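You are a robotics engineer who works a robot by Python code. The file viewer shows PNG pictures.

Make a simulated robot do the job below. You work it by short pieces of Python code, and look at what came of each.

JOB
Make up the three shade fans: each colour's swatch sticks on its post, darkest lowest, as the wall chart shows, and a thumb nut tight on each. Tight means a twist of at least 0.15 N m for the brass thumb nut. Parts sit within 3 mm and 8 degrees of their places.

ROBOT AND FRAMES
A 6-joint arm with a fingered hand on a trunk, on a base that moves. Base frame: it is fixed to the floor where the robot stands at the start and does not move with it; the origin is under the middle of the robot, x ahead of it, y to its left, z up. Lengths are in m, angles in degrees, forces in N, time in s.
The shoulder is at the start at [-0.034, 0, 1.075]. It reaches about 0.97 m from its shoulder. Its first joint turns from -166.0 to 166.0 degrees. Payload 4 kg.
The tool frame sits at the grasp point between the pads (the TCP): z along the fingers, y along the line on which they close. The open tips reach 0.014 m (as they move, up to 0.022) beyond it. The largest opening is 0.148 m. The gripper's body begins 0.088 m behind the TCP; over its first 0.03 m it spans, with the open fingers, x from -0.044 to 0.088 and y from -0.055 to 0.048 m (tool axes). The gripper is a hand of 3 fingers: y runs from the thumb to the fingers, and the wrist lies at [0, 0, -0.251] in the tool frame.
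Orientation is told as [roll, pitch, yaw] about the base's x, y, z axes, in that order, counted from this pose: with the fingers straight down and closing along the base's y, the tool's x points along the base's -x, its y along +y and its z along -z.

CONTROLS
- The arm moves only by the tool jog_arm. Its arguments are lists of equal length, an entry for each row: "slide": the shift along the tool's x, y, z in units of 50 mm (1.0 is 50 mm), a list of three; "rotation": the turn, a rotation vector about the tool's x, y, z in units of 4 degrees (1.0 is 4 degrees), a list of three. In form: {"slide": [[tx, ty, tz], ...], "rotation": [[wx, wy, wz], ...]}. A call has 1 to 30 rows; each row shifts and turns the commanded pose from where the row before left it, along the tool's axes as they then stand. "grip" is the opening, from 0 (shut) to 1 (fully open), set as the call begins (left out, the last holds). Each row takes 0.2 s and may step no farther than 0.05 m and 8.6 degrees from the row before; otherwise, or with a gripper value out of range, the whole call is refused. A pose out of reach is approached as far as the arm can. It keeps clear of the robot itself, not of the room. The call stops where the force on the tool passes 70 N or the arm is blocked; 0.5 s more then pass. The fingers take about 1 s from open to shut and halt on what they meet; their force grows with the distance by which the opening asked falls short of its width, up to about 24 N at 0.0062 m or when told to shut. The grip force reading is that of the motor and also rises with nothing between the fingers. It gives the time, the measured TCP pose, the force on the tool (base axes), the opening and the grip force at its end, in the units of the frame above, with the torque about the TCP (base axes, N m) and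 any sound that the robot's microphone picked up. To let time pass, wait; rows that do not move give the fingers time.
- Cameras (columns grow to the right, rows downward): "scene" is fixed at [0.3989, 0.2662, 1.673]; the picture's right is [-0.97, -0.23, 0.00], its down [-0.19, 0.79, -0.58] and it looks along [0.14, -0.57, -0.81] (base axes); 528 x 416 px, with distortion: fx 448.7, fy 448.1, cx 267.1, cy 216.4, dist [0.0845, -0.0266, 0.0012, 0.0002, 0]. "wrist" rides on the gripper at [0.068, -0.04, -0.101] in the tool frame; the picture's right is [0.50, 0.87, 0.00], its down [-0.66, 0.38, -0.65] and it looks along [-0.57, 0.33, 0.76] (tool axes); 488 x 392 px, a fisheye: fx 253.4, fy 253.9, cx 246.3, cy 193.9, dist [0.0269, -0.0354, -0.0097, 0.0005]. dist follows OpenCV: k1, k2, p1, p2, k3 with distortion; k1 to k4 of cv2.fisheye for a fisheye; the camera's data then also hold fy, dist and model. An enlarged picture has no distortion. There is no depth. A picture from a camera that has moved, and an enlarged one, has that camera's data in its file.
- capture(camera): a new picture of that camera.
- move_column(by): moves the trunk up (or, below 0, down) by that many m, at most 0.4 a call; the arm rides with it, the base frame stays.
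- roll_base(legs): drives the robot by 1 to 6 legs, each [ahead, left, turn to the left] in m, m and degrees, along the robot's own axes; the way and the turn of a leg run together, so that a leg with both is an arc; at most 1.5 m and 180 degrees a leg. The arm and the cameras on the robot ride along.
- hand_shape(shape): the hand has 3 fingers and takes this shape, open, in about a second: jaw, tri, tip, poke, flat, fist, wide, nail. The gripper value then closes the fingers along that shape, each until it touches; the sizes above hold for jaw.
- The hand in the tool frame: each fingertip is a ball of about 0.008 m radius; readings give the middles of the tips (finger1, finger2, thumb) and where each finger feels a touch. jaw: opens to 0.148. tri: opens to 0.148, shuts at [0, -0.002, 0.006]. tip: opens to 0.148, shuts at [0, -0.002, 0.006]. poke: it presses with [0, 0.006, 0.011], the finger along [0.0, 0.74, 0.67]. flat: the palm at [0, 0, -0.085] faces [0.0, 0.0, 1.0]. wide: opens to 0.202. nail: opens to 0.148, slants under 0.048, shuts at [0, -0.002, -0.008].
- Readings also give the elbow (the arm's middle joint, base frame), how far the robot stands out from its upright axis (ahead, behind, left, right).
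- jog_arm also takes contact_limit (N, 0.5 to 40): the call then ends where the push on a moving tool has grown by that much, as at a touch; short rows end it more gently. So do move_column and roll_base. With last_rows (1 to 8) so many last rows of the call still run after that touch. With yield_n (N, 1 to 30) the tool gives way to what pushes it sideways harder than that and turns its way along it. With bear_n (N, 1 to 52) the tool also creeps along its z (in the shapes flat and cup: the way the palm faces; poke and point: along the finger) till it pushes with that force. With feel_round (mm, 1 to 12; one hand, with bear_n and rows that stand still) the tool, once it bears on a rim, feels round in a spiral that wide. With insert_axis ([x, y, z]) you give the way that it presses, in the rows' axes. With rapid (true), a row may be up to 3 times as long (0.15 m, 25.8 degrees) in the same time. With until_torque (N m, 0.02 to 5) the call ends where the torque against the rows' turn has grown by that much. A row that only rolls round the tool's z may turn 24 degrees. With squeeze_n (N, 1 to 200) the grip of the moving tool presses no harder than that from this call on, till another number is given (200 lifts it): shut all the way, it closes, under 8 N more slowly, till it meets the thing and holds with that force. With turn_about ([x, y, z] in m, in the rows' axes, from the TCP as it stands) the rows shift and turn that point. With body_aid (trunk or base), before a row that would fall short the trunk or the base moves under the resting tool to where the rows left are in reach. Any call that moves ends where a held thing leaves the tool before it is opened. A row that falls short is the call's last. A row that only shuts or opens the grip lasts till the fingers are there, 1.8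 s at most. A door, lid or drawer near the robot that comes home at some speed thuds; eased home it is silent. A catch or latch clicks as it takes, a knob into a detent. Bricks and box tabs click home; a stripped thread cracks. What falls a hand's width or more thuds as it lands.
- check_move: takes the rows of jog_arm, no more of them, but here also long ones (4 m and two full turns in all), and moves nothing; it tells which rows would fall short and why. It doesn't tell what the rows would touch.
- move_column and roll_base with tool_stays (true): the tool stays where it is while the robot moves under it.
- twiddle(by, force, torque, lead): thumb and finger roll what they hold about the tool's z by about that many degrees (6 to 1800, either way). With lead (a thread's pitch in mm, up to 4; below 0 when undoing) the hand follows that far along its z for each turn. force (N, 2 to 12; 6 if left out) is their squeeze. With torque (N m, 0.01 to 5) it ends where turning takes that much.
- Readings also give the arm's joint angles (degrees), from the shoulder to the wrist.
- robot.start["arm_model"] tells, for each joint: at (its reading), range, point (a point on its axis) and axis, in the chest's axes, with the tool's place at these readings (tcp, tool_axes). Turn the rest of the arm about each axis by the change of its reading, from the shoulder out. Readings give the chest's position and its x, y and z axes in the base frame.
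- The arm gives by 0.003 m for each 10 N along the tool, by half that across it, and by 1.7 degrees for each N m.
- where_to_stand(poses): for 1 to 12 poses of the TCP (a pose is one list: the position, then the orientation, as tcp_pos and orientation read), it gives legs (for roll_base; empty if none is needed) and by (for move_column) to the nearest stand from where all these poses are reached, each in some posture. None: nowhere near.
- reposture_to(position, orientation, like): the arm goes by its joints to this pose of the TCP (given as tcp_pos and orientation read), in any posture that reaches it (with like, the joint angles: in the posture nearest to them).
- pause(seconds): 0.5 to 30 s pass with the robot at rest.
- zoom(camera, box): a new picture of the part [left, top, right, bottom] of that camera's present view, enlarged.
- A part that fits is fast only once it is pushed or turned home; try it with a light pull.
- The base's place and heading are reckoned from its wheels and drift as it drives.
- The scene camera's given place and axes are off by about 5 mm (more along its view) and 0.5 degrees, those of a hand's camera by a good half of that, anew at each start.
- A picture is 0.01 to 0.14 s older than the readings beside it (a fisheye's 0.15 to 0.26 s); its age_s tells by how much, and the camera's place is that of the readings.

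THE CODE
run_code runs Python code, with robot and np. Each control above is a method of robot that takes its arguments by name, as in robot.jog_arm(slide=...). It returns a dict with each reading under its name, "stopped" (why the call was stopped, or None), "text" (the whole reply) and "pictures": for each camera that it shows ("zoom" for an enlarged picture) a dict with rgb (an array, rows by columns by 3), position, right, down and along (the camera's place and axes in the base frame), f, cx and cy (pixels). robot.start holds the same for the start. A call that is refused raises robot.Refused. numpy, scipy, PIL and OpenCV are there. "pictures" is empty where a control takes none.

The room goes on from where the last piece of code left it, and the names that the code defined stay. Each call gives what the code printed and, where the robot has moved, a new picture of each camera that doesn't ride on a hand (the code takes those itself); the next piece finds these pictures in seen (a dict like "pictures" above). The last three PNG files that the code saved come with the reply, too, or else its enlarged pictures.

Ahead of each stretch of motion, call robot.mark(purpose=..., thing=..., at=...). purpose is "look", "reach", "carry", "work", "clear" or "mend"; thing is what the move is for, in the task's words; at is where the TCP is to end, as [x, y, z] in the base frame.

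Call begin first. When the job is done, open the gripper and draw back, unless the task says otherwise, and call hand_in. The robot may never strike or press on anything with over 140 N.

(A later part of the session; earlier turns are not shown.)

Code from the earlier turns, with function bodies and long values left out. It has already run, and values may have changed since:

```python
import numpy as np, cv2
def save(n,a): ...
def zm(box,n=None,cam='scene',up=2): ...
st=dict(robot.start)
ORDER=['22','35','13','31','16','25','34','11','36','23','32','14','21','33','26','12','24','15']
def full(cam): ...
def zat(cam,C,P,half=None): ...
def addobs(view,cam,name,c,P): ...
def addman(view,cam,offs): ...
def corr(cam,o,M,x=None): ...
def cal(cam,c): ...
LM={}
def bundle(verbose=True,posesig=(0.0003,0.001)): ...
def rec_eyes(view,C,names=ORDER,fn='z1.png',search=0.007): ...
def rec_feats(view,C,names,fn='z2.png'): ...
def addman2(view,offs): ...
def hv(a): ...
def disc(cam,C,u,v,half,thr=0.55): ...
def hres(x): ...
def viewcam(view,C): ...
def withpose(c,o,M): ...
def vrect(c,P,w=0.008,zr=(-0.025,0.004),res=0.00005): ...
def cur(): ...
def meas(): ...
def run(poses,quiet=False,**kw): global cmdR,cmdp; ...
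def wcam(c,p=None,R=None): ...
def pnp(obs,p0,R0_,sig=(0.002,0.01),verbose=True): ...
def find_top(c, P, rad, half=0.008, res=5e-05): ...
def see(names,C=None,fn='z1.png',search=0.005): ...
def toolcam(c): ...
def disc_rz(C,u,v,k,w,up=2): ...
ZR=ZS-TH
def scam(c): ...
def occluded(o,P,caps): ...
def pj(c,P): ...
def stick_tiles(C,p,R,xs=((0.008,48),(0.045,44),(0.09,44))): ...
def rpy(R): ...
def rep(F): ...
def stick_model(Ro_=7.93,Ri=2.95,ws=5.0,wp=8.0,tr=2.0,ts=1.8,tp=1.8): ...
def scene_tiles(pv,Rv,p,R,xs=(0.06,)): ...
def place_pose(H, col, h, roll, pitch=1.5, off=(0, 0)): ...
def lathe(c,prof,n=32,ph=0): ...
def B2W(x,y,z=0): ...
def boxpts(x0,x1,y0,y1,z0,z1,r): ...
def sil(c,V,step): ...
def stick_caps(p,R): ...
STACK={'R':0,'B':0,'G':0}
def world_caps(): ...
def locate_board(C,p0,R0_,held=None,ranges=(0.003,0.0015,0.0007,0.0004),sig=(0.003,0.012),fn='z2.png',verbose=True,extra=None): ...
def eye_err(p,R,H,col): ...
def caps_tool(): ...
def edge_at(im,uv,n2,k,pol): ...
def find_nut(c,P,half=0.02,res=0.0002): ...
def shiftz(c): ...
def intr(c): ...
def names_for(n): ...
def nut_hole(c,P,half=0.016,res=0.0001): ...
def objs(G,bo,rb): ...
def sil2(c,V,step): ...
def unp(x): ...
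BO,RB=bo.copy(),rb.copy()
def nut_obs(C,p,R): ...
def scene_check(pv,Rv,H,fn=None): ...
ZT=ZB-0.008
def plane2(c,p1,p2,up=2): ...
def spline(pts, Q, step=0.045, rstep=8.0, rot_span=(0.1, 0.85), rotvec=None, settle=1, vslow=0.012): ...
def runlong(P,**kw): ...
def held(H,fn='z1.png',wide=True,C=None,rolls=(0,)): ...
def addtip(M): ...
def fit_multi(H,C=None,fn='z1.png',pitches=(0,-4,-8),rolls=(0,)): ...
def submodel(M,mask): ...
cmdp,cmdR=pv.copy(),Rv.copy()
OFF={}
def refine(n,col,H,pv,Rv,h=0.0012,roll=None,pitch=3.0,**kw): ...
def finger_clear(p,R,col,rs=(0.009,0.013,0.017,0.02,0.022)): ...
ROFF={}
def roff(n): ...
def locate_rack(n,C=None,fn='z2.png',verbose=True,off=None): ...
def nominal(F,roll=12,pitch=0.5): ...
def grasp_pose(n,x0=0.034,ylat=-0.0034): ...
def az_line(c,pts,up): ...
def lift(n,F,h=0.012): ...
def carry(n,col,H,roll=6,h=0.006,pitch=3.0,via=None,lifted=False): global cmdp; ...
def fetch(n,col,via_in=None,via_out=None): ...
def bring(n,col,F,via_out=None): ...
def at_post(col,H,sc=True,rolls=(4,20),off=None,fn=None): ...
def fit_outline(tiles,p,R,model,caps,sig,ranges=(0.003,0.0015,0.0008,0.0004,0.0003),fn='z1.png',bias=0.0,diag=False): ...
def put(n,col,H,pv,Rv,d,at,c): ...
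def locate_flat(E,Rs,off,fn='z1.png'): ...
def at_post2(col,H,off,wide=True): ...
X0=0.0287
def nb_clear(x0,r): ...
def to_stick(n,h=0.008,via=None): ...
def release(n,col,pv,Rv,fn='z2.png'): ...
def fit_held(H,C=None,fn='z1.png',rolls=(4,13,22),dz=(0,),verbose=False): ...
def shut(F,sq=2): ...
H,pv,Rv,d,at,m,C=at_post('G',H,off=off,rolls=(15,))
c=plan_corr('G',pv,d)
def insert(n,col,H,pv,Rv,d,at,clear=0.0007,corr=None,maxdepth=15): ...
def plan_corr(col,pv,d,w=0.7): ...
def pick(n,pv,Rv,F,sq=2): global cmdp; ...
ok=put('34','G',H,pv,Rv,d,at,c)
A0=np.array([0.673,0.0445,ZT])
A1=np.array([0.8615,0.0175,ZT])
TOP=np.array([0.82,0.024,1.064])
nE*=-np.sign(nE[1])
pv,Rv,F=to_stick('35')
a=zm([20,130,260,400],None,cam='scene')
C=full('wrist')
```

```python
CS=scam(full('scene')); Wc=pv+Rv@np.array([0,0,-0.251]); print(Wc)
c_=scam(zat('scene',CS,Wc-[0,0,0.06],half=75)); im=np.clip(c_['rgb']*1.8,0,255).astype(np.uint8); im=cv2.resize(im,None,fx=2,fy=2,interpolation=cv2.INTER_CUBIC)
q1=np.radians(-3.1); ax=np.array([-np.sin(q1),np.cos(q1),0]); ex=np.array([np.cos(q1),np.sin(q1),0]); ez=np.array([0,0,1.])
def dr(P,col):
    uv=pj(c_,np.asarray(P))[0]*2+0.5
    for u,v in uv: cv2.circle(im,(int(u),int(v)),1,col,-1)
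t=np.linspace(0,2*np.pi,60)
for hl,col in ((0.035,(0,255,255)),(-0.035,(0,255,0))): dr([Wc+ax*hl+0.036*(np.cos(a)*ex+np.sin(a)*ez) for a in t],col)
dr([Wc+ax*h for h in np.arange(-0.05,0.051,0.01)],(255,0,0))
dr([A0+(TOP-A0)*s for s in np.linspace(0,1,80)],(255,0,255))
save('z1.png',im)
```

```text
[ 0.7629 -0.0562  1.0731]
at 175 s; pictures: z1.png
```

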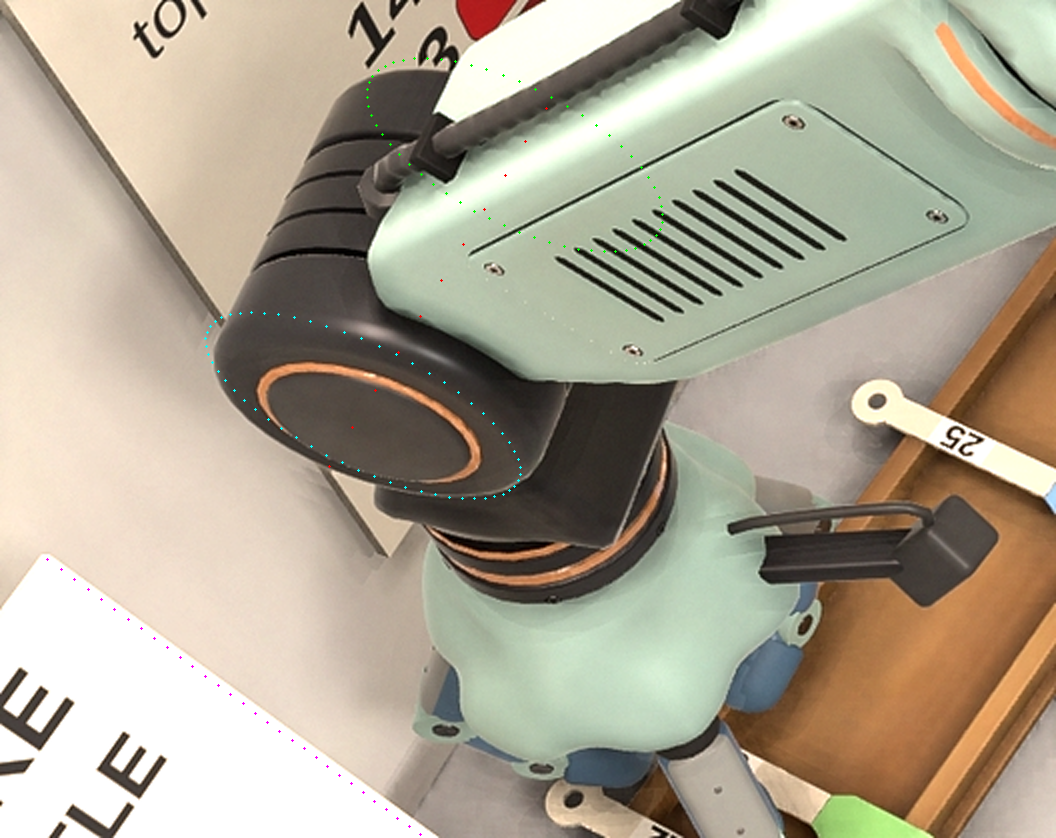

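```python
ROFF['35']=np.array([-1.6,3.0,1.2])/1000
F=pick('35',pv,Rv,F)
out=None if F is None else bring('35','G',F)
```

```text
touch: stopped in row 7: th [-0.9, 0.6, 0.2] [None, [-0.0121, 0.012, 0.0005], None]
eye(tool mm) [-29.3606  -3.4158  -1.8894] rpy [-0.28  0.8  -0.27] n 396 inl 0.82 mad 0.027 b -0.004 sd [0.01 0.01 0.02] [0.13 0.03 0.02]
above rail -0.48 offset [-2.54  2.67  1.32]
gap 0.0112 2.5 [[0.0081, 0.0061, -0.0076], [-0.0115, 0.0069, -0.0092], [0.0, -0.0156, -0.0082]] [[0.0072, -0.0004, -0.0022], [-0.0082, -0.0001, -0.0014], [0.0032, -0.0098, -0.0011]]
eye(tool mm) [-29.4766  -3.6398  -1.9434] rpy [-0.18  0.74  1.42] n 310 inl 0.78 mad 0.027 b -0.001 sd [0.01 0.01 0.02] [0.16 0.03 0.02]
0.0099 2.0 [[0.0088, 0.006, -0.0092], [-0.0093, 0.0057, -0.0092], [0.0, -0.0156, -0.0082]] [[0.0071, -0.0014, -0.0033], [-0.0081, -0.0013, -0.0036], [0.0021, -0.01, -0.0012]]
board dp [-0.16 -0.56  2.21] drot [-0.04  0.06  0.16] sd [0.03 0.01 0.06] [0.03 0.03 0.01] Blab:72/-0.02/0.04 Bpost:46/+0.03/0.03 Gp1:51/+0.01/0.02 Gp2:7/-0.04/0.04 Rp1:27/+0.01/0.03 Rp2:16/+0.04/0.04 board:78/-0.06/0.06
eye(tool mm) [-30.592   -4.3015  -3.1642] rpy [14.03 -0.09  0.77] n 266 inl 0.86 mad 0.041 b -0.001 sd [0.01 0.02 0.02] [0.26 0.03 0.01]
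offset [0.09 0.74 2.51] [-0.05  0.06  0.15]
eye vs post (mm): along 0.89 across -0.85 underside over top 9.16 | at pins across -0.14 h 31.95 | rpy [ 6.4  3.2 -0.7]
scene miss (same height) [-0.08 -0.19] n 100 inl 0.60
correction [-0.95  0.44]
at 182 s; pictures: scene, z1.png
```

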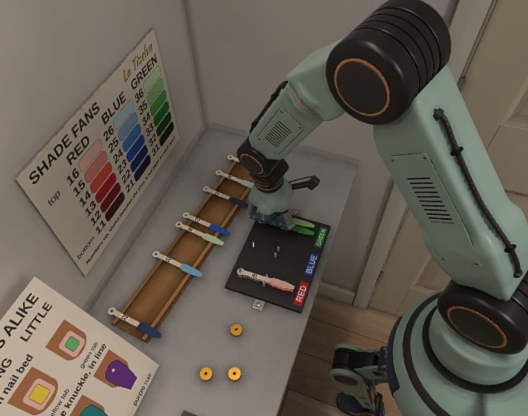

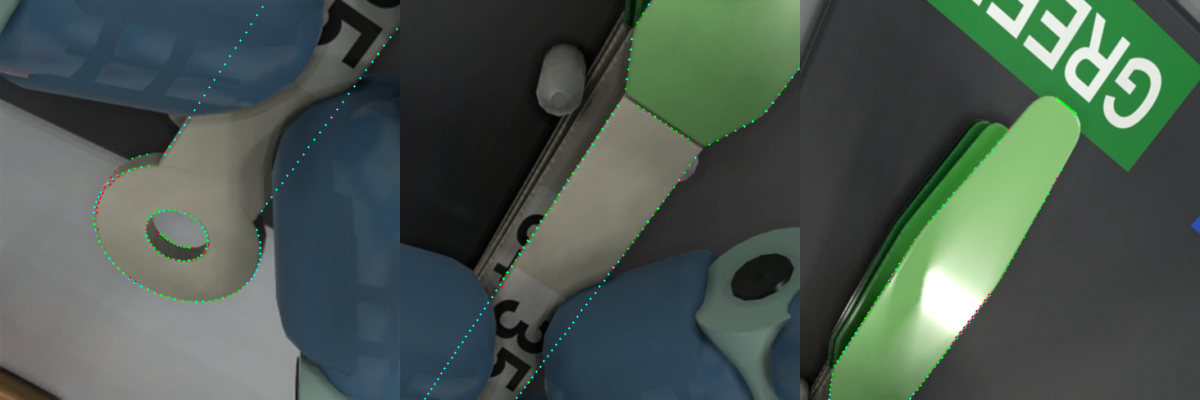

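```python
def put(n,col,H,pv,Rv,d,at,c):
    dz=0.7*(OFF.get(col,OFF['R'])[2]-(pv-cmdp)[2]); d=d.copy(); d[2]+=dz*1000
    H2,pv,Rv,d,at,m,C=insert(n,col,H,pv+[0,0,dz],Rv,d,at,corr=c); globals().update(H=H2,pv=pv,Rv=Rv,d=d,at=at)
    if not(H2['inl']>0.58 and H2['n']>180 and d[2]-1<-min(9,14.8-2*STACK[col]) and np.hypot(d[0],d[1])<0.95 and abs(at[1])<1.5): print('NOT RELEASED'); return False
    e=release(n,col,pv,Rv,fn='z3.png'); return abs(e[2]-2*STACK[col])<0.7
ok=put('35','G',H,pv,Rv,d,at,c); print(ok)
```

```text
hend -9.6 turn [0.  0.  0.7] None [0.3, -0.3, 0.3]
[[0.0068, -0.0015, -0.0026], [-0.0082, -0.0014, -0.0043], [0.0032, -0.0102, -0.0015]]
board dp [ 0.42 -0.08  0.99] drot [-0.04  0.01 -0.06] sd [0.02 0.01 0.05] [0.03 0.02 0.01] Blab:71/-0.03/0.05 Bpost:65/+0.00/0.02 Gp1:50/+0.01/0.04 Gp2:29/-0.03/0.04 Rp1:54/+0.02/0.05 Rp2:12/+0.04/0.04 board:69/-0.05/0.05
eye(tool mm) [-30.5579  -4.2148  -3.281 ] rpy [14.43 -0.2   0.93] n 258 inl 0.81 mad 0.033 b -0.001 sd [0.01 0.01 0.02] [0.23 0.03 0.01]
offset [0.51 0.65 1.95] [-0.04 -0.   -0.06]
eye vs post (mm): along 0.33 across -0.44 underside over top -8.48 | at pins across -0.40 h 14.16 | rpy [ 6.9  3.  -0. ]
('35', array([-0.  ,  0.74,  0.96]), array([-0.95,  0.44,  0.  ]), array([0.42, 0.71, 1.95])) clear 1.32
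gap 0.0264 [-0.7, 0.3, 0.1] None []
placed: eye top [-0.13 -0.14  9.77] want 10 rpy [ 0.1 -0.1 -0.4] n 261 inl 0.64
True
at 186 s; pictures: scene, z1.png, z3.png
```

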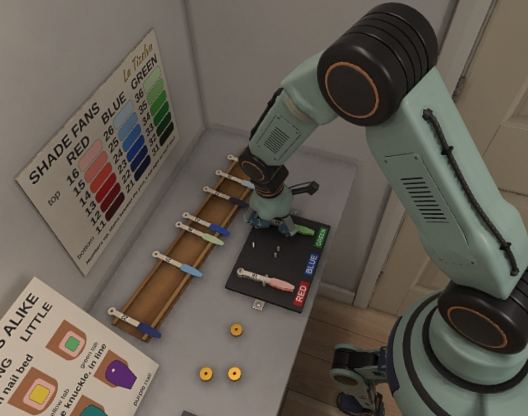

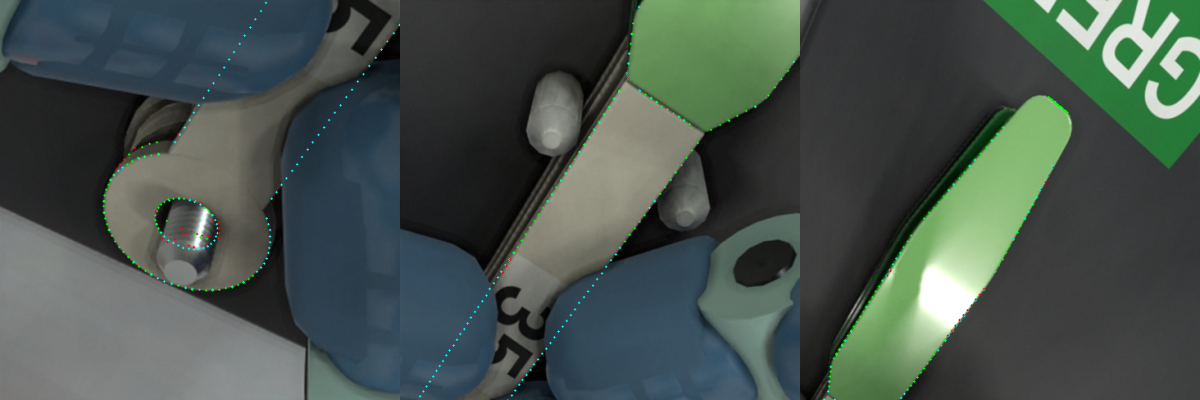

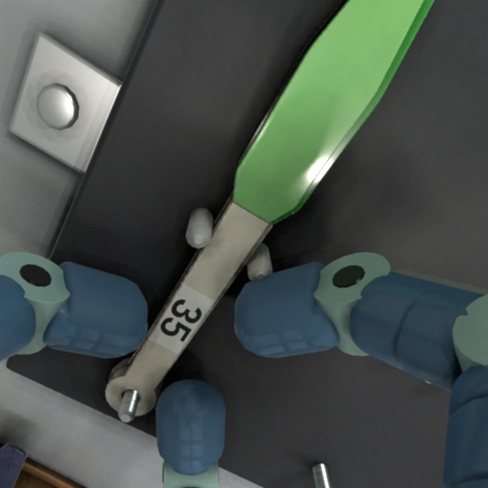

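```python
def put(n,col,H,pv,Rv,d,at,c):
    H2,pv,Rv,d,at,m,C=insert(n,col,H,pv,Rv,d,at,corr=c); globals().update(H=H2,pv=pv,Rv=Rv,d=d,at=at)
    if not(H2['inl']>0.58 and H2['n']>180 and d[2]-1<-min(9,15.3-2*STACK[col]) and np.hypot(d[0],d[1])<0.95 and abs(at[1])<1.5): print('NOT RELEASED'); return False
    e=release(n,col,pv,Rv,fn='z3.png'); return abs(e[2]-2*STACK[col])<0.7
OFF['G']=np.array([0.3,1.1,1.5])/1000
out=fetch('36','G')
```

```text
eye(tool mm) [-28.0238  -4.078    8.1919] rpy [0.08 0.81 0.  ] n 384 inl 0.84 mad 0.025 b -0.004 sd [0.01 0.01 0.02] [0.14 0.03 0.01]
offset [0.13 3.11 1.87] [ 0.12 -0.11  0.  ]
touch: stopped in row 8: th [-1.3, -0.2, 0.7] [None, None, [0.0007, -0.0299, -0.0016]]
eye(tool mm) [-28.7251  -3.9339  -2.1427] rpy [ 0.07  0.85 -0.01] n 376 inl 0.82 mad 0.024 b -0.006 sd [0.01 0.01 0.02] [0.12 0.03 0.02]
above rail -0.77 offset [0.02 2.84 1.49]
gap 0.01 2.5 [[0.0072, 0.0059, -0.0083], [-0.0108, 0.007, -0.0092], [0.0003, -0.0161, -0.0084]] [[0.006, -0.0008, -0.0017], None, [0.0021, -0.0108, -0.0007]]
eye(tool mm) [-30.5726  -4.8026  -1.6448] rpy [0.17 0.87 0.79] n 318 inl 0.81 mad 0.025 b -0.002 sd [0.01 0.01 0.02] [0.15 0.03 0.02]
None 0.0091 [[0.0072, 0.0059, -0.0083], [-0.0095, 0.0068, -0.0091], [-0.0001, -0.0153, -0.0084]] [[0.0061, -0.0015, -0.0014], [-0.0078, 0.0004, -0.0007], [0.0005, -0.0091, -0.001]]
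eye(tool mm) [-30.9335  -4.6235  -2.2877] rpy [9.62 0.35 0.18] n 273 inl 0.74 mad 0.041 b -0.006 sd [0.01 0.01 0.02] [0.27 0.03 0.01]
0.0091 2.1 [[0.0072, 0.0059, -0.0083], [-0.0095, 0.0068, -0.0091], [-0.0001, -0.0153, -0.0084]] [[0.0069, -0.0013, -0.0016], [-0.0081, -0.0001, -0.0011], [-0.0002, -0.0091, -0.0013]]
board dp [0.11 0.06 0.54] drot [-0.13  0.05 -0.1 ] sd [0.04 0.02 0.06] [0.03 0.03 0.01] Blab:74/-0.04/0.05 Bpost:45/+0.02/0.02 Gp1:51/+0.04/0.05 Rp1:13/+0.02/0.04 Rp2:15/+0.04/0.04 board:73/-0.07/0.07
eye(tool mm) [-30.9683  -4.6855  -2.4581] rpy [10.61  0.12  0.23] n 274 inl 0.81 mad 0.041 b -0.002 sd [0.01 0.01 0.02] [0.23 0.03 0.01]
offset [0.41 1.16 2.04] [-0.14  0.03 -0.1 ]
eye vs post (mm): along 0.14 across -0.01 underside over top 6.71 | at pins across 0.03 h 28.86 | rpy [ 5.4  2.5 -0. ]
scene miss (same height) [-0.14 -0.2 ] n 99 inl 0.59
correction [-0.07  0.06]
at 196 s; pictures: scene, z2.png, z1.png
```

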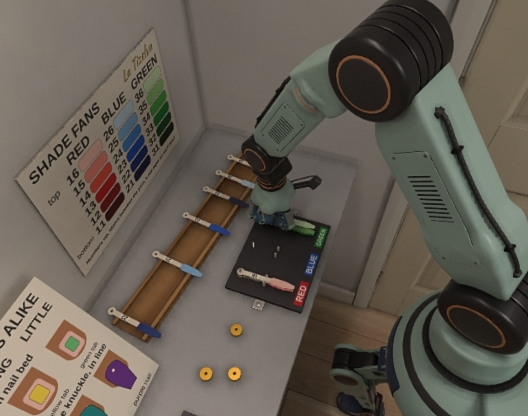

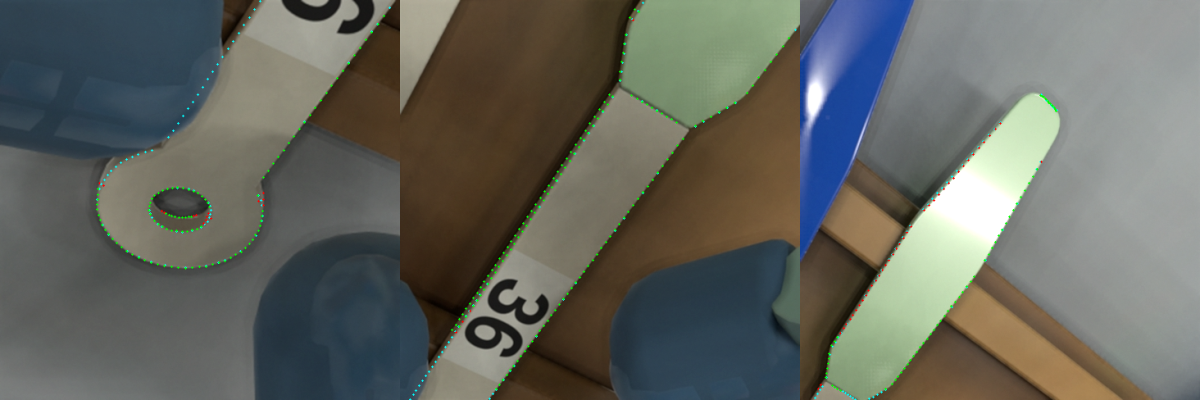

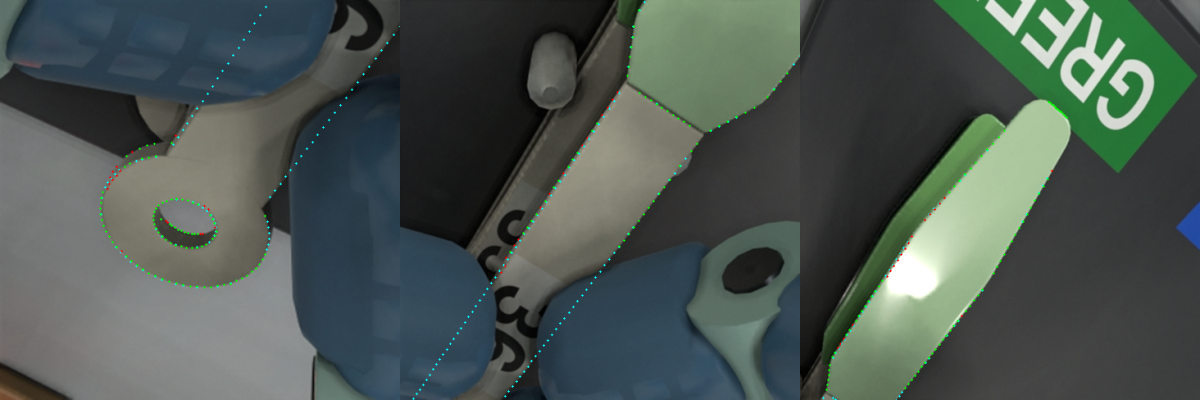

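```python
ok=put('36','G',H,pv,Rv,d,at,c); print(ok)
```

```text
hend -7.8 turn [ 0.  0. -0.] None [0.6, 0.0, 0.0]
[[0.0052, -0.0012, -0.0017], [-0.0079, 0.0001, -0.0008], [-0.0001, -0.0101, -0.0009]]
board dp [ 0.06 -0.25 -0.42] drot [-0.16  0.03 -0.1 ] sd [0.02 0.01 0.05] [0.03 0.02 0.01] Blab:70/-0.03/0.04 Bpost:64/+0.01/0.02 Gp1:52/+0.04/0.04 Gp2:27/+0.00/0.01 Rp1:42/+0.03/0.04 Rp2:12/+0.05/0.05 board:63/-0.09/0.09
eye(tool mm) [-30.9549  -4.69    -2.4855] rpy [11.14  0.09  0.25] n 268 inl 0.78 mad 0.037 b 0.002 sd [0.01 0.01 0.02] [0.21 0.03 0.01]
offset [0.47 0.91 1.62] [-0.16  0.01 -0.11]
eye vs post (mm): along 0.15 across -0.18 underside over top -8.17 | at pins across -0.17 h 13.92 | rpy [ 5.9  2.5 -0. ]
('36', array([0.26, 1.2 , 2.04]), array([-0.07,  0.06,  0.  ]), array([0.35, 0.96, 1.62])) clear 1.45
gap 0.0269 [-0.6, -0.2, 0.7] None []
placed: eye top [-0.34 -0.19 11.63] want 12 rpy [-0.4 -0.   0.3] n 333 inl 0.78
True
at 199 s; pictures: scene, z1.png, z3.png
```

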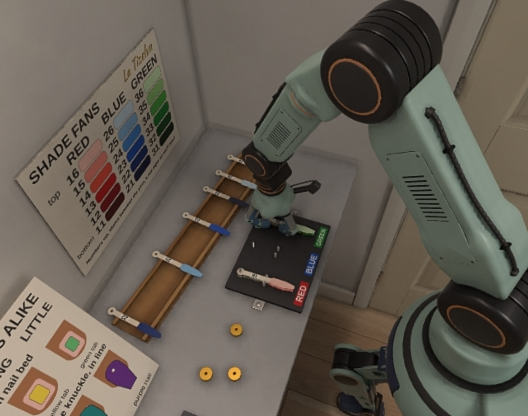

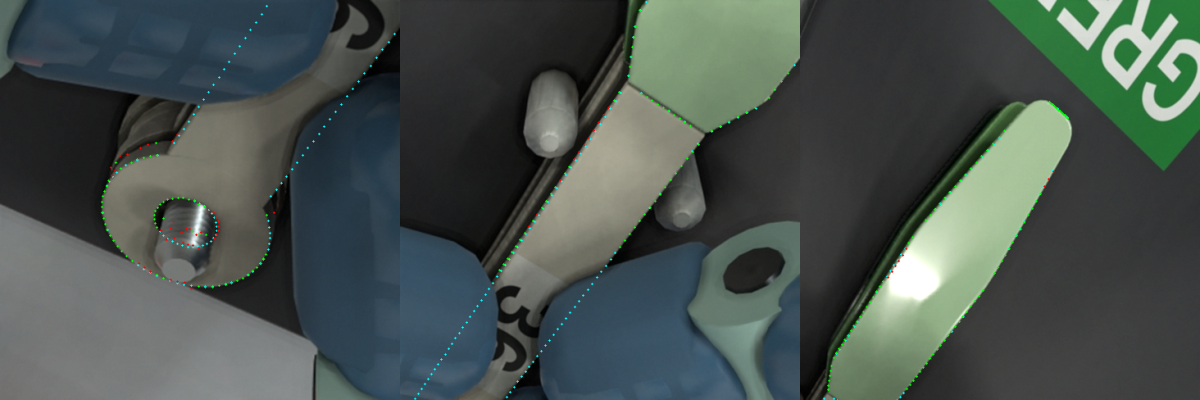

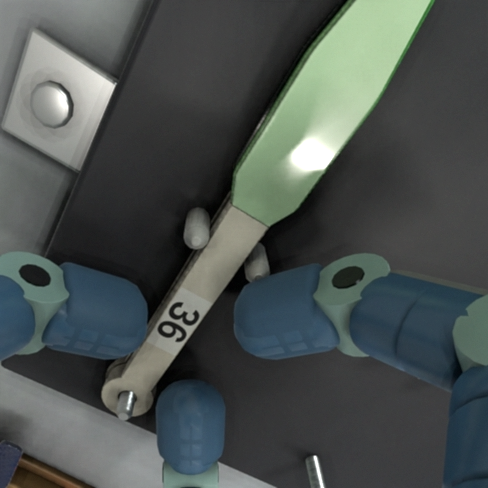

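```python
OFF['B']=np.array([0.05,0.9,1.6])/1000; X0=0.0278
out=fetch('21','B')
```

```text
eye(tool mm) [-26.2545  -3.6382   8.2039] rpy [-0.28  0.46  0.07] n 371 inl 0.81 mad 0.040 b -0.004 sd [0.01 0.01 0.02] [0.14 0.03 0.02]
offset [1.7  2.03 1.67] [ 0.48  0.25 -0.07]
touch: stopped in row 6: th [0.4, 0.4, 0.4] None
eye(tool mm) [-27.5786  -3.7644  -2.0865] rpy [-0.19  0.63  0.  ] n 418 inl 0.75 mad 0.041 b -0.004 sd [0.01 0.01 0.02] [0.13 0.03 0.02]
above rail -0.58 offset [1.2  2.06 1.5 ]
gap 0.0099 1.7 [[0.0081, 0.0063, -0.0075], [-0.01, 0.0069, -0.0098], [-0.0002, -0.0148, -0.0081]] [[0.0078, 0.0, -0.0013], [-0.0079, 0.0004, -0.001], [0.0007, -0.0092, -0.0018]]
eye(tool mm) [-27.6616  -4.5284  -1.9365] rpy [-0.14  0.6   0.5 ] n 302 inl 0.79 mad 0.046 b -0.002 sd [0.01 0.02 0.02] [0.17 0.03 0.02]
0.0093 2.3 [[0.0084, 0.0049, -0.0091], [-0.0079, 0.0061, -0.0089], [-0.0002, -0.0148, -0.0081]] [[0.0086, -0.0011, -0.003], [-0.0072, -0.0006, -0.0028], [0.0013, -0.0102, 0.0003]]
board dp [-0.87 -1.34  0.52] drot [-0.07  0.19  0.16] sd [0.02 0.02 0.04] [0.02 0.04 0.01] Bp1:54/+0.03/0.03 Bp2:13/-0.04/0.05 Gp1:26/+0.02/0.03 Gp2:54/+0.04/0.04 Rlab:70/-0.01/0.02 board:78/-0.03/0.06
eye(tool mm) [-27.8388  -4.2308  -2.6348] rpy [15.53  0.51  1.15] n 250 inl 0.70 mad 0.060 b -0.005 sd [0.01 0.02 0.02] [0.28 0.03 0.02]
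offset [-0.82 -0.44  2.12] [-0.1   0.18  0.15]
eye vs post (mm): along -0.69 across -0.78 underside over top 6.83 | at pins across -1.25 h 30.49 | rpy [8.  4.  0.5]
scene miss (same height) [ 0.06 -0.18] n 124 inl 0.47
correction [ 0.21 -0.23]
at 208 s; pictures: scene, z2.png, z1.png
```

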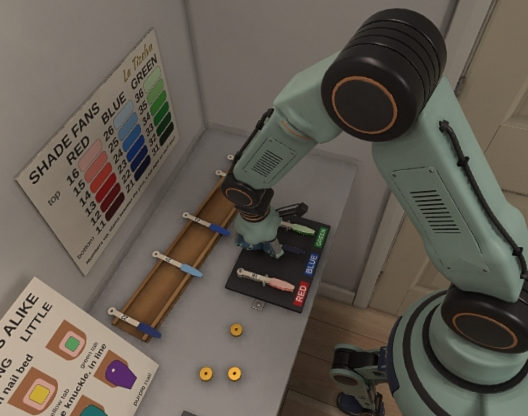

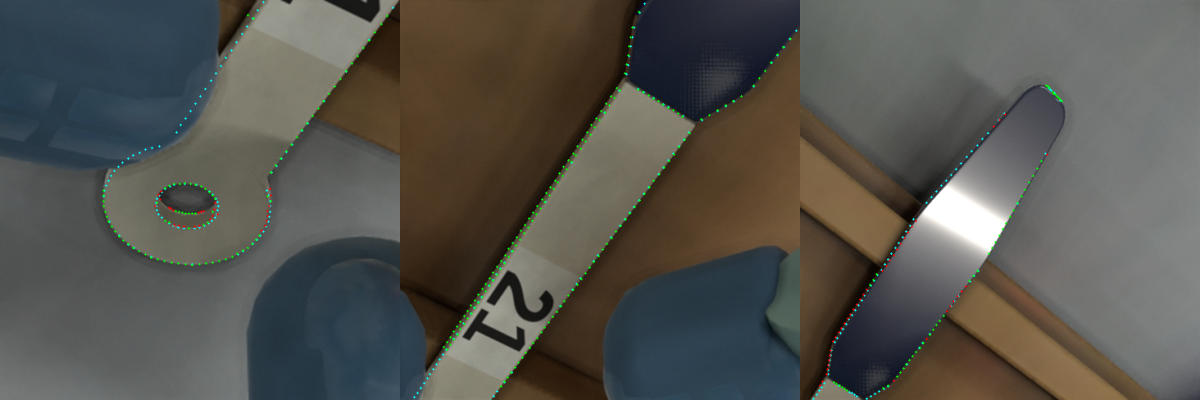

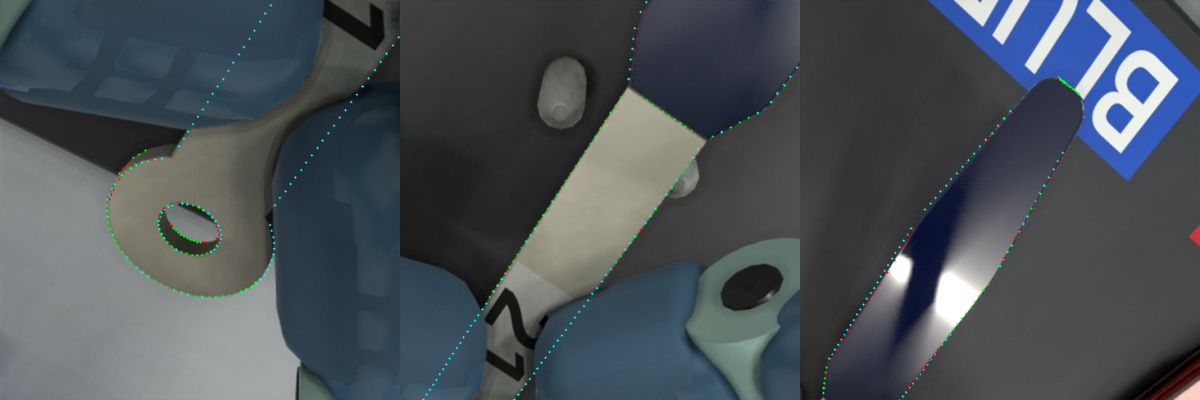

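```python
ok=put('21','B',H,pv,Rv,d,at,np.array([0.35,0.15])); print(ok)
```

```text
hend -15.2 turn [-0.  -0.  -0.5] None [0.2, 0.2, 0.5]
[[0.0077, -0.0012, -0.003], [-0.0074, -0.0012, -0.0023], [0.0011, -0.0102, 0.0009]]
board dp [-0.05  0.53  0.65] drot [-0.06  0.16  0.17] sd [0.01 0.01 0.03] [0.02 0.03 0.01] Bp1:46/+0.00/0.03 Bp2:28/-0.02/0.02 Bpost:21/+0.00/0.02 Gp1:30/+0.02/0.02 Gp2:54/+0.03/0.04 Rlab:67/-0.03/0.04 board:69/-0.07/0.07
eye(tool mm) [-28.0474  -4.247   -2.482 ] rpy [16.6  -0.08  0.88] n 237 inl 0.65 mad 0.044 b -0.000 sd [0.03 0.02 0.03] [0.27 0.05 0.01]
offset [-0.87  0.1   2.77] [-0.08  0.15  0.16]
eye vs post (mm): along -0.24 across -0.13 underside over top -14.70 | at pins across 0.04 h 8.27 | rpy [ 9.   3.3 -0.2]
('21', array([-0.76, -0.54,  2.12]), array([0.35, 0.15, 0.  ]), array([-0.88, -0.02,  2.77])) clear 0.54
gap 0.0258 [0.1, 0.2, 0.1] None []
placed: eye top [ 0.33 -0.41  1.66] want 2 rpy [-0.4 -0.5 -0.2] n 326 inl 0.64
True
at 212 s; pictures: scene, z1.png, z3.png
```

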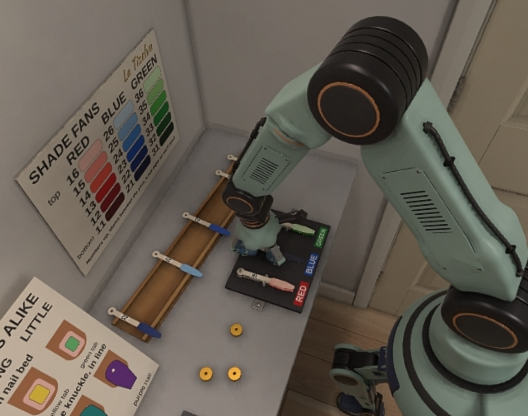

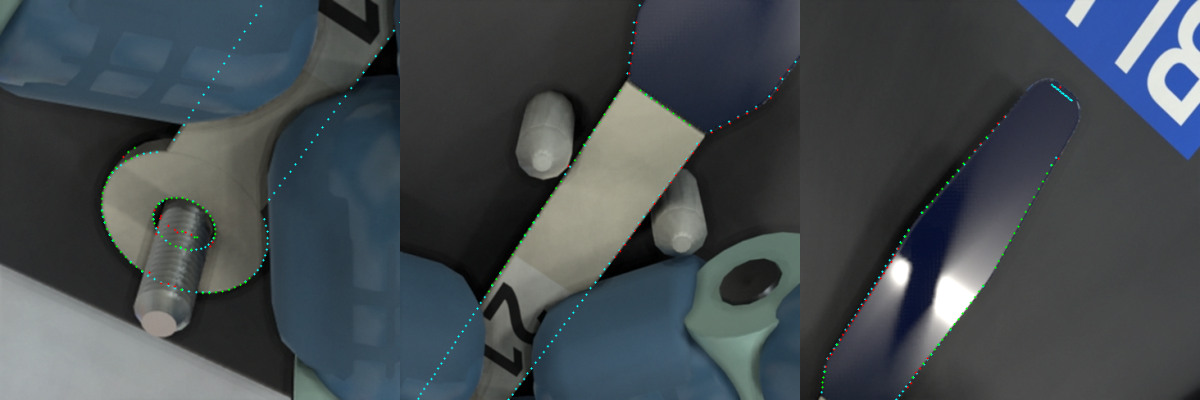

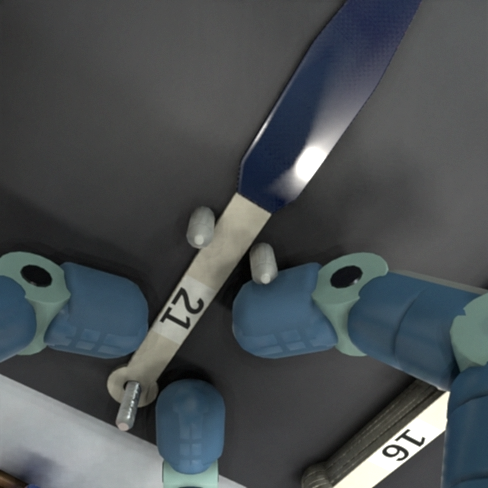

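```python
OFF['B']=np.array([-0.8,0.1,2.4])/1000
ROFF['22']=np.array([-2.8,2.7,2.0])/1000
g,Rg=grasp_pose('22',x0=X0); gc=g-roff('22'); D=gc-cmdp
v1=cmdp+D*0.5+[0.01,-0.012,0]; v1[2]=0.853; v2=gc+[-0.004,-0.016,0.024]; v3=gc+[0,-0.002,0.014]
pv,Rv,F=to_stick('22',via=[v1,v2,v3])
print(st['force'],st.get('touch'),'TCP to easel plane',(pv-A0)@nE*1000)
a=zm([40,200,200,380],None,cam='scene'); save('z1.png',np.clip(a['rgb']*1.4,0,255))
C=full('wrist'); save('z3.png',np.clip(C['rgb']*1.4,0,255))
```

```text
eye(tool mm) [-27.2843  -3.7281   6.7909] rpy [ 0.13  0.49 -0.25] n 392 inl 0.80 mad 0.025 b -0.004 sd [0.01 0.01 0.02] [0.13 0.03 0.02]
offset [-2.67  2.93  2.24] [0.07 0.21 0.25]
[0.8, -1.0, 0.3] None TCP to easel plane 56.79092591479472
at 215 s; pictures: scene, z2.png, z1.png, z3.png
```

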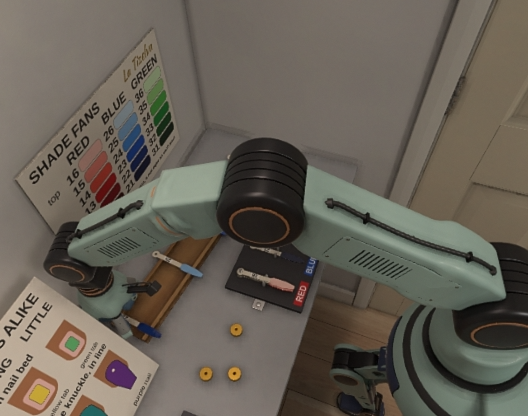

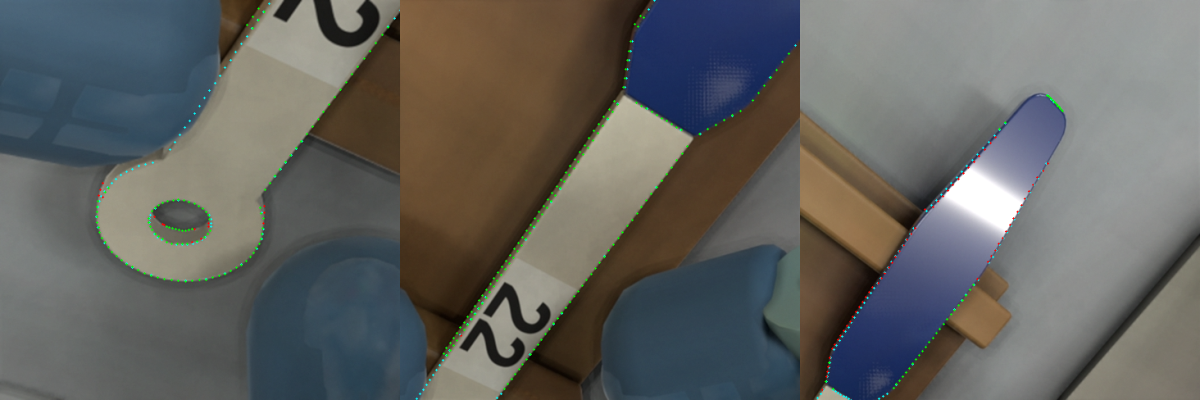

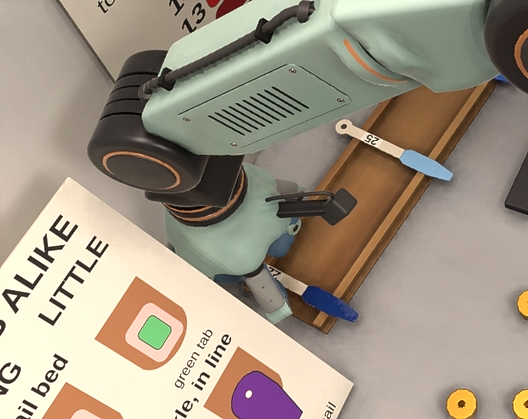

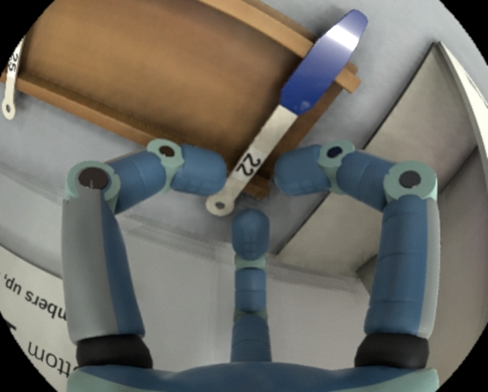

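```python
F=pick('22',pv,Rv,F)
out=None if F is None else bring('22','B',F)
```

```text
touch: stopped in row 8: th [0.7, -0.1, -0.2] None
eye(tool mm) [-27.1157  -3.3901  -2.1644] rpy [-0.09  0.53 -0.25] n 397 inl 0.79 mad 0.027 b -0.004 sd [0.01 0.01 0.02] [0.12 0.03 0.02]
above rail -0.61 offset [-2.11  2.17  2.03]
gap 0.0105 1.7 [[0.0113, 0.0072, -0.0081], [-0.0093, 0.0084, -0.0081], [0.0002, -0.0154, -0.0087]] [[0.0082, 0.0003, -0.0009], [-0.0071, -0.0007, -0.0012], [-0.0005, -0.0099, -0.0005]]
eye(tool mm) [-27.0737  -5.0643  -1.6135] rpy [ 0.2   0.59 -0.33] n 327 inl 0.76 mad 0.026 b -0.003 sd [0.01 0.01 0.02] [0.15 0.03 0.02]
0.0095 2.3 [[0.0084, 0.0058, -0.009], [-0.009, 0.0062, -0.0089], [0.0005, -0.015, -0.0072]] [[0.0068, 0.0003, -0.0015], [-0.0071, 0.0003, -0.0002], [0.0004, -0.0102, 0.0]]
board dp [1.4  0.34 1.95] drot [-0.36 -0.09  0.18] sd [0.02 0.02 0.04] [0.03 0.04 0.01] Bp1:48/+0.02/0.03 Gp1:26/+0.04/0.04 Gp2:53/+0.05/0.05 Rlab:74/-0.01/0.02 board:79/-0.03/0.06
eye(tool mm) [-27.5286  -4.6138  -1.5779] rpy [ 6.34 -0.21  0.21] n 271 inl 0.69 mad 0.063 b -0.005 sd [0.02 0.02 0.02] [0.25 0.03 0.02]
offset [0.6  0.44 4.35] [-0.35 -0.13  0.16]
eye vs post (mm): along 1.57 across 1.04 underside over top 7.34 | at pins across 0.57 h 29.97 | rpy [-1.5  3.   0.5]
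scene miss (same height) [-0.   -0.09] n 119 inl 0.55
correction [-0.63 -0.67]
at 222 s; pictures: scene, z1.png
```

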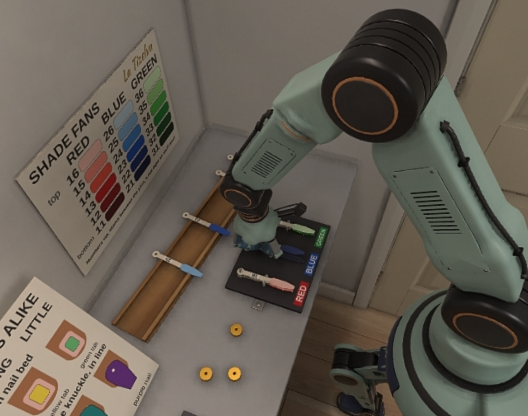

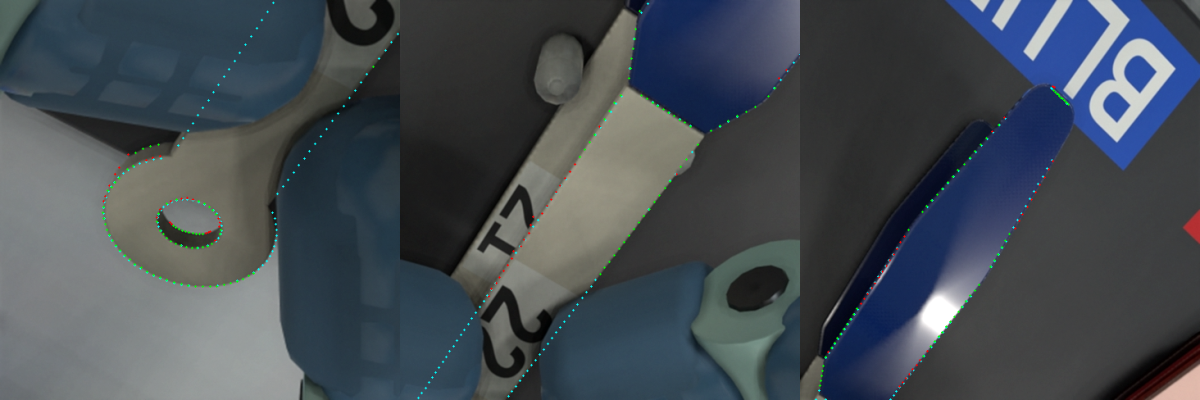

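```python
c=plan_corr('B',pv,d,w=0.55)
ok=put('22','B',H,pv,Rv,d,at,c); print(ok)
```

```text
correction [-0.83 -0.75]
hend -15.2 turn [-0.   0.  -0.5] None [0.2, -0.4, -0.8]
[[0.0069, -0.0001, -0.001], [-0.0067, 0.0004, -0.001], [0.0003, -0.0106, 0.0002]]
board dp [-1.42 -0.21 -1.35] drot [-0.39 -0.14  0.2 ] sd [0.01 0.01 0.03] [0.02 0.03 0.01] Bp1:52/+0.01/0.03 Bp2:27/-0.00/0.02 Bpost:26/+0.01/0.02 Gp1:30/+0.02/0.02 Gp2:53/+0.04/0.04 Rlab:63/-0.03/0.04 board:71/-0.04/0.04
eye(tool mm) [-27.4217  -4.946   -2.9968] rpy [ 8.96 -2.82 -0.13] n 259 inl 0.61 mad 0.057 b -0.003 sd [0.02 0.01 0.02] [0.24 0.03 0.01]
offset [-0.82  0.24  3.  ] [-0.36 -0.19  0.18]
eye vs post (mm): along -0.62 across -0.18 underside over top -15.07 | at pins across -0.23 h 4.93 | rpy [1.1 0.3 0. ]
('22', array([0.54, 0.52, 4.35]), array([-0.83, -0.75,  0.  ]), array([-0.84,  0.13,  3.  ])) clear 0.39
gap 0.0248 [-0.7, -1.1, -0.2] None []
placed: eye top [-0.41 -0.17  3.74] want 4 rpy [-0.3 -0.4 -0.1] n 305 inl 0.62
True
at 226 s; pictures: scene, z1.png, z3.png
```

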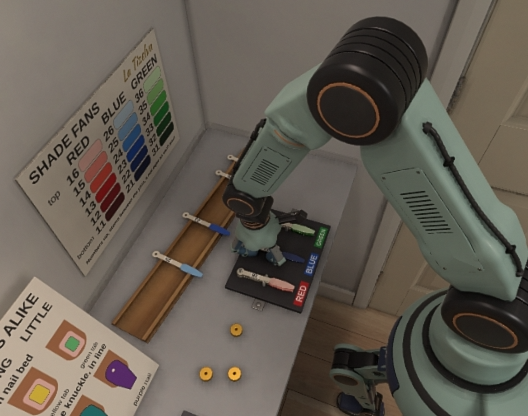

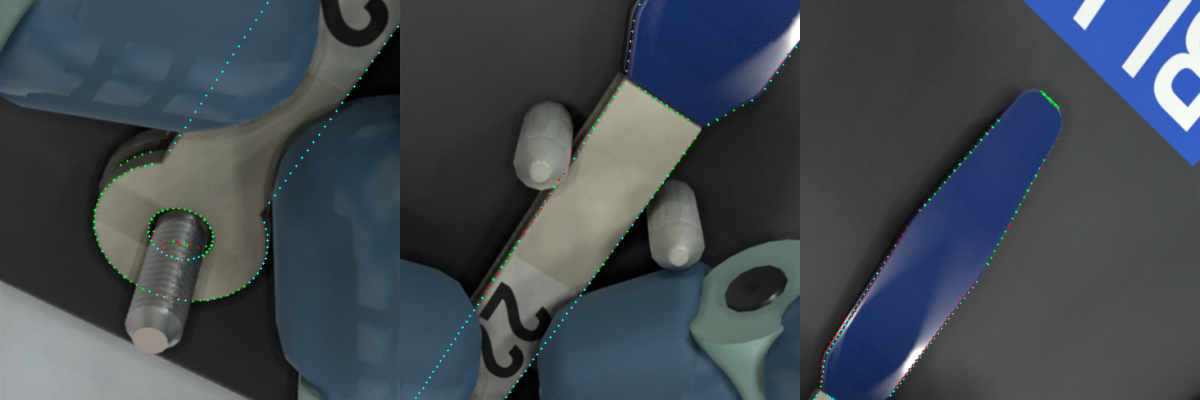

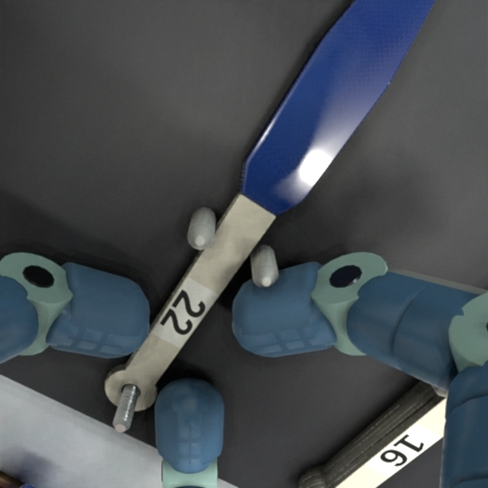

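```python
OFF['B']=np.array([-0.85,0.17,2.9])/1000; X0=0.0283
def plan_corr(col,pv,d,w=0.8):
    drift=w*(RB.T@(OFF.get(col,OFF['R'])-(pv-cmdp)))[:2]*1000; c=-(d[:2]+drift); print('correction',c.round(2)); return c
for k in ROFF:
    if k not in ('22',): ROFF[k][2]=0.0018
out=fetch('23','B')
```

```text
eye(tool mm) [-28.2949  -2.9206   7.5582] rpy [0.18 0.66 0.1 ] n 368 inl 0.81 mad 0.025 b -0.001 sd [0.01 0.01 0.02] [0.14 0.03 0.02]
offset [-0.43  2.11  2.83] [ 0.02  0.04 -0.09]
touch: stopped in row 7: th [0.1, -0.1, 0.1] None
eye(tool mm) [-28.599   -3.0682  -1.9093] rpy [0.09 0.8  0.1 ] n 369 inl 0.81 mad 0.030 b -0.003 sd [0.01 0.01 0.02] [0.13 0.03 0.02]
above rail -0.51 offset [-0.34  1.8   2.72]
gap 0.0095 1.6 [[0.0065, 0.0047, -0.0084], [-0.0112, 0.007, -0.0097], [0.0006, -0.0156, -0.0071]] [[0.0059, -0.0011, -0.0024], None, [0.0021, -0.0102, -0.0008]]
eye(tool mm) [-32.6273  -2.8286   3.0861] rpy [2.98 3.7  2.19] n 211 inl 0.73 mad 0.039 b 0.004 sd [0.06 0.03 0.08] [0.34 0.09 0.03]
eye(tool mm) [-32.393   -4.6408  -1.4694] rpy [0.06 0.78 0.91] n 314 inl 0.76 mad 0.029 b -0.001 sd [0.01 0.01 0.02] [0.15 0.03 0.02]
None 0.0088 [[0.0065, 0.0047, -0.0084], [-0.0112, 0.007, -0.0097], [0.0006, -0.0156, -0.0071]] [[0.0055, -0.0006, -0.0023], [-0.0082, 0.0003, -0.0016], [-0.0006, -0.0095, -0.0006]]
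eye(tool mm) [-32.7618  -4.4338  -1.748 ] rpy [6.77 0.82 0.5 ] n 276 inl 0.70 mad 0.060 b -0.004 sd [0.01 0.02 0.02] [0.28 0.03 0.01]
CHECK GRIP
at 233 s; pictures: scene, z2.png, z1.png
```

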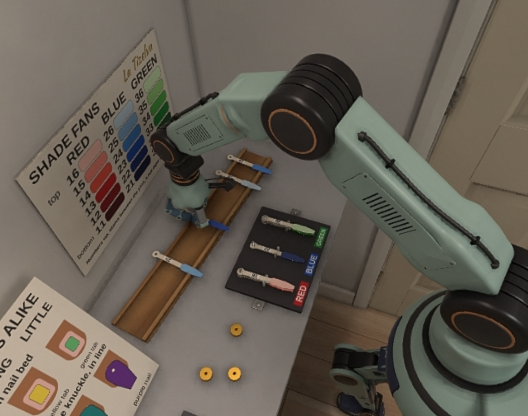

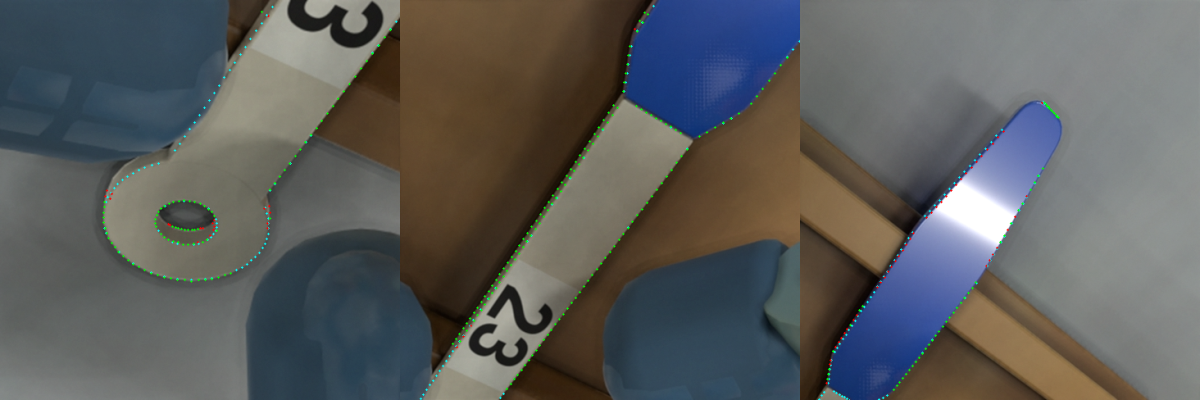

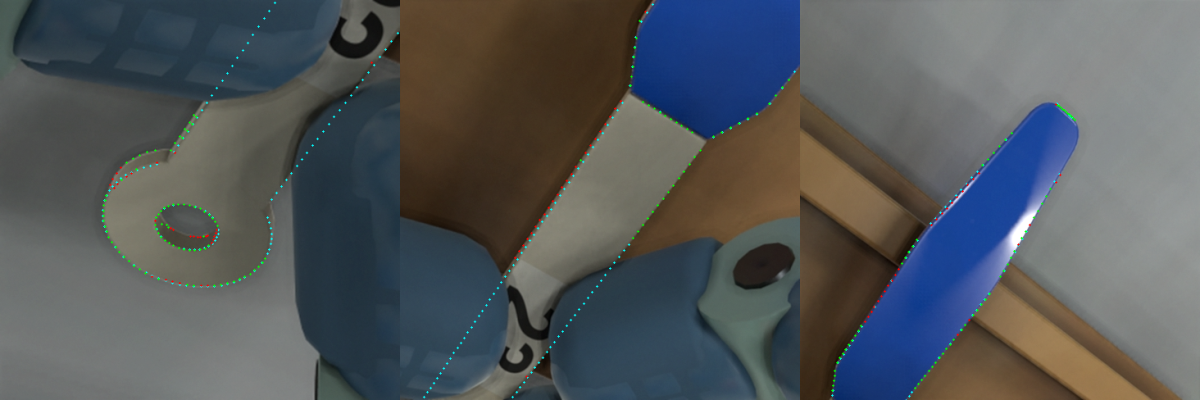

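```python
H=fit_held(Fheld,rolls=(7,),fn=None)
r=carry('23','B',H,roll=6.5,pitch=4.0,lifted=True)
H,pv,Rv,d,at,m,C=at_post('B',H); c=plan_corr('B',pv,d)
```

```text
eye(tool mm) [-32.7614  -4.4343  -1.749 ] rpy [6.74 0.82 0.5 ] n 276 inl 0.70 mad 0.059 b -0.004 sd [0.01 0.02 0.02] [0.27 0.03 0.01]
0.0088 1.9 [[0.0065, 0.0047, -0.0084], [-0.0112, 0.007, -0.0097], [0.0006, -0.0156, -0.0071]] [[0.0052, -0.0002, -0.0019], [-0.008, 0.0004, -0.0013], [-0.0012, -0.0103, -0.0012]]
board dp [-0.7   0.11  0.49] drot [-0.03  0.01  0.11] sd [0.02 0.02 0.04] [0.02 0.03 0.01] Bp1:51/+0.05/0.05 Gp1:30/+0.04/0.04 Gp2:54/+0.01/0.02 Rlab:74/-0.04/0.04 board:83/-0.02/0.05
eye(tool mm) [-32.9593  -4.4136  -1.6325] rpy [7.82 0.54 0.38] n 276 inl 0.67 mad 0.055 b -0.007 sd [0.02 0.02 0.02] [0.22 0.04 0.01]
offset [-1.55  0.28  3.39] [-0.03  0.    0.11]
eye vs post (mm): along -0.50 across 0.12 underside over top 6.37 | at pins across 0.13 h 29.71 | rpy [ 7.5  3.7 -0. ]
scene miss (same height) [-0.23 -0.43] n 89 inl 0.56
correction [-0.06 -0.1 ]
at 236 s; pictures: scene, z1.png
```

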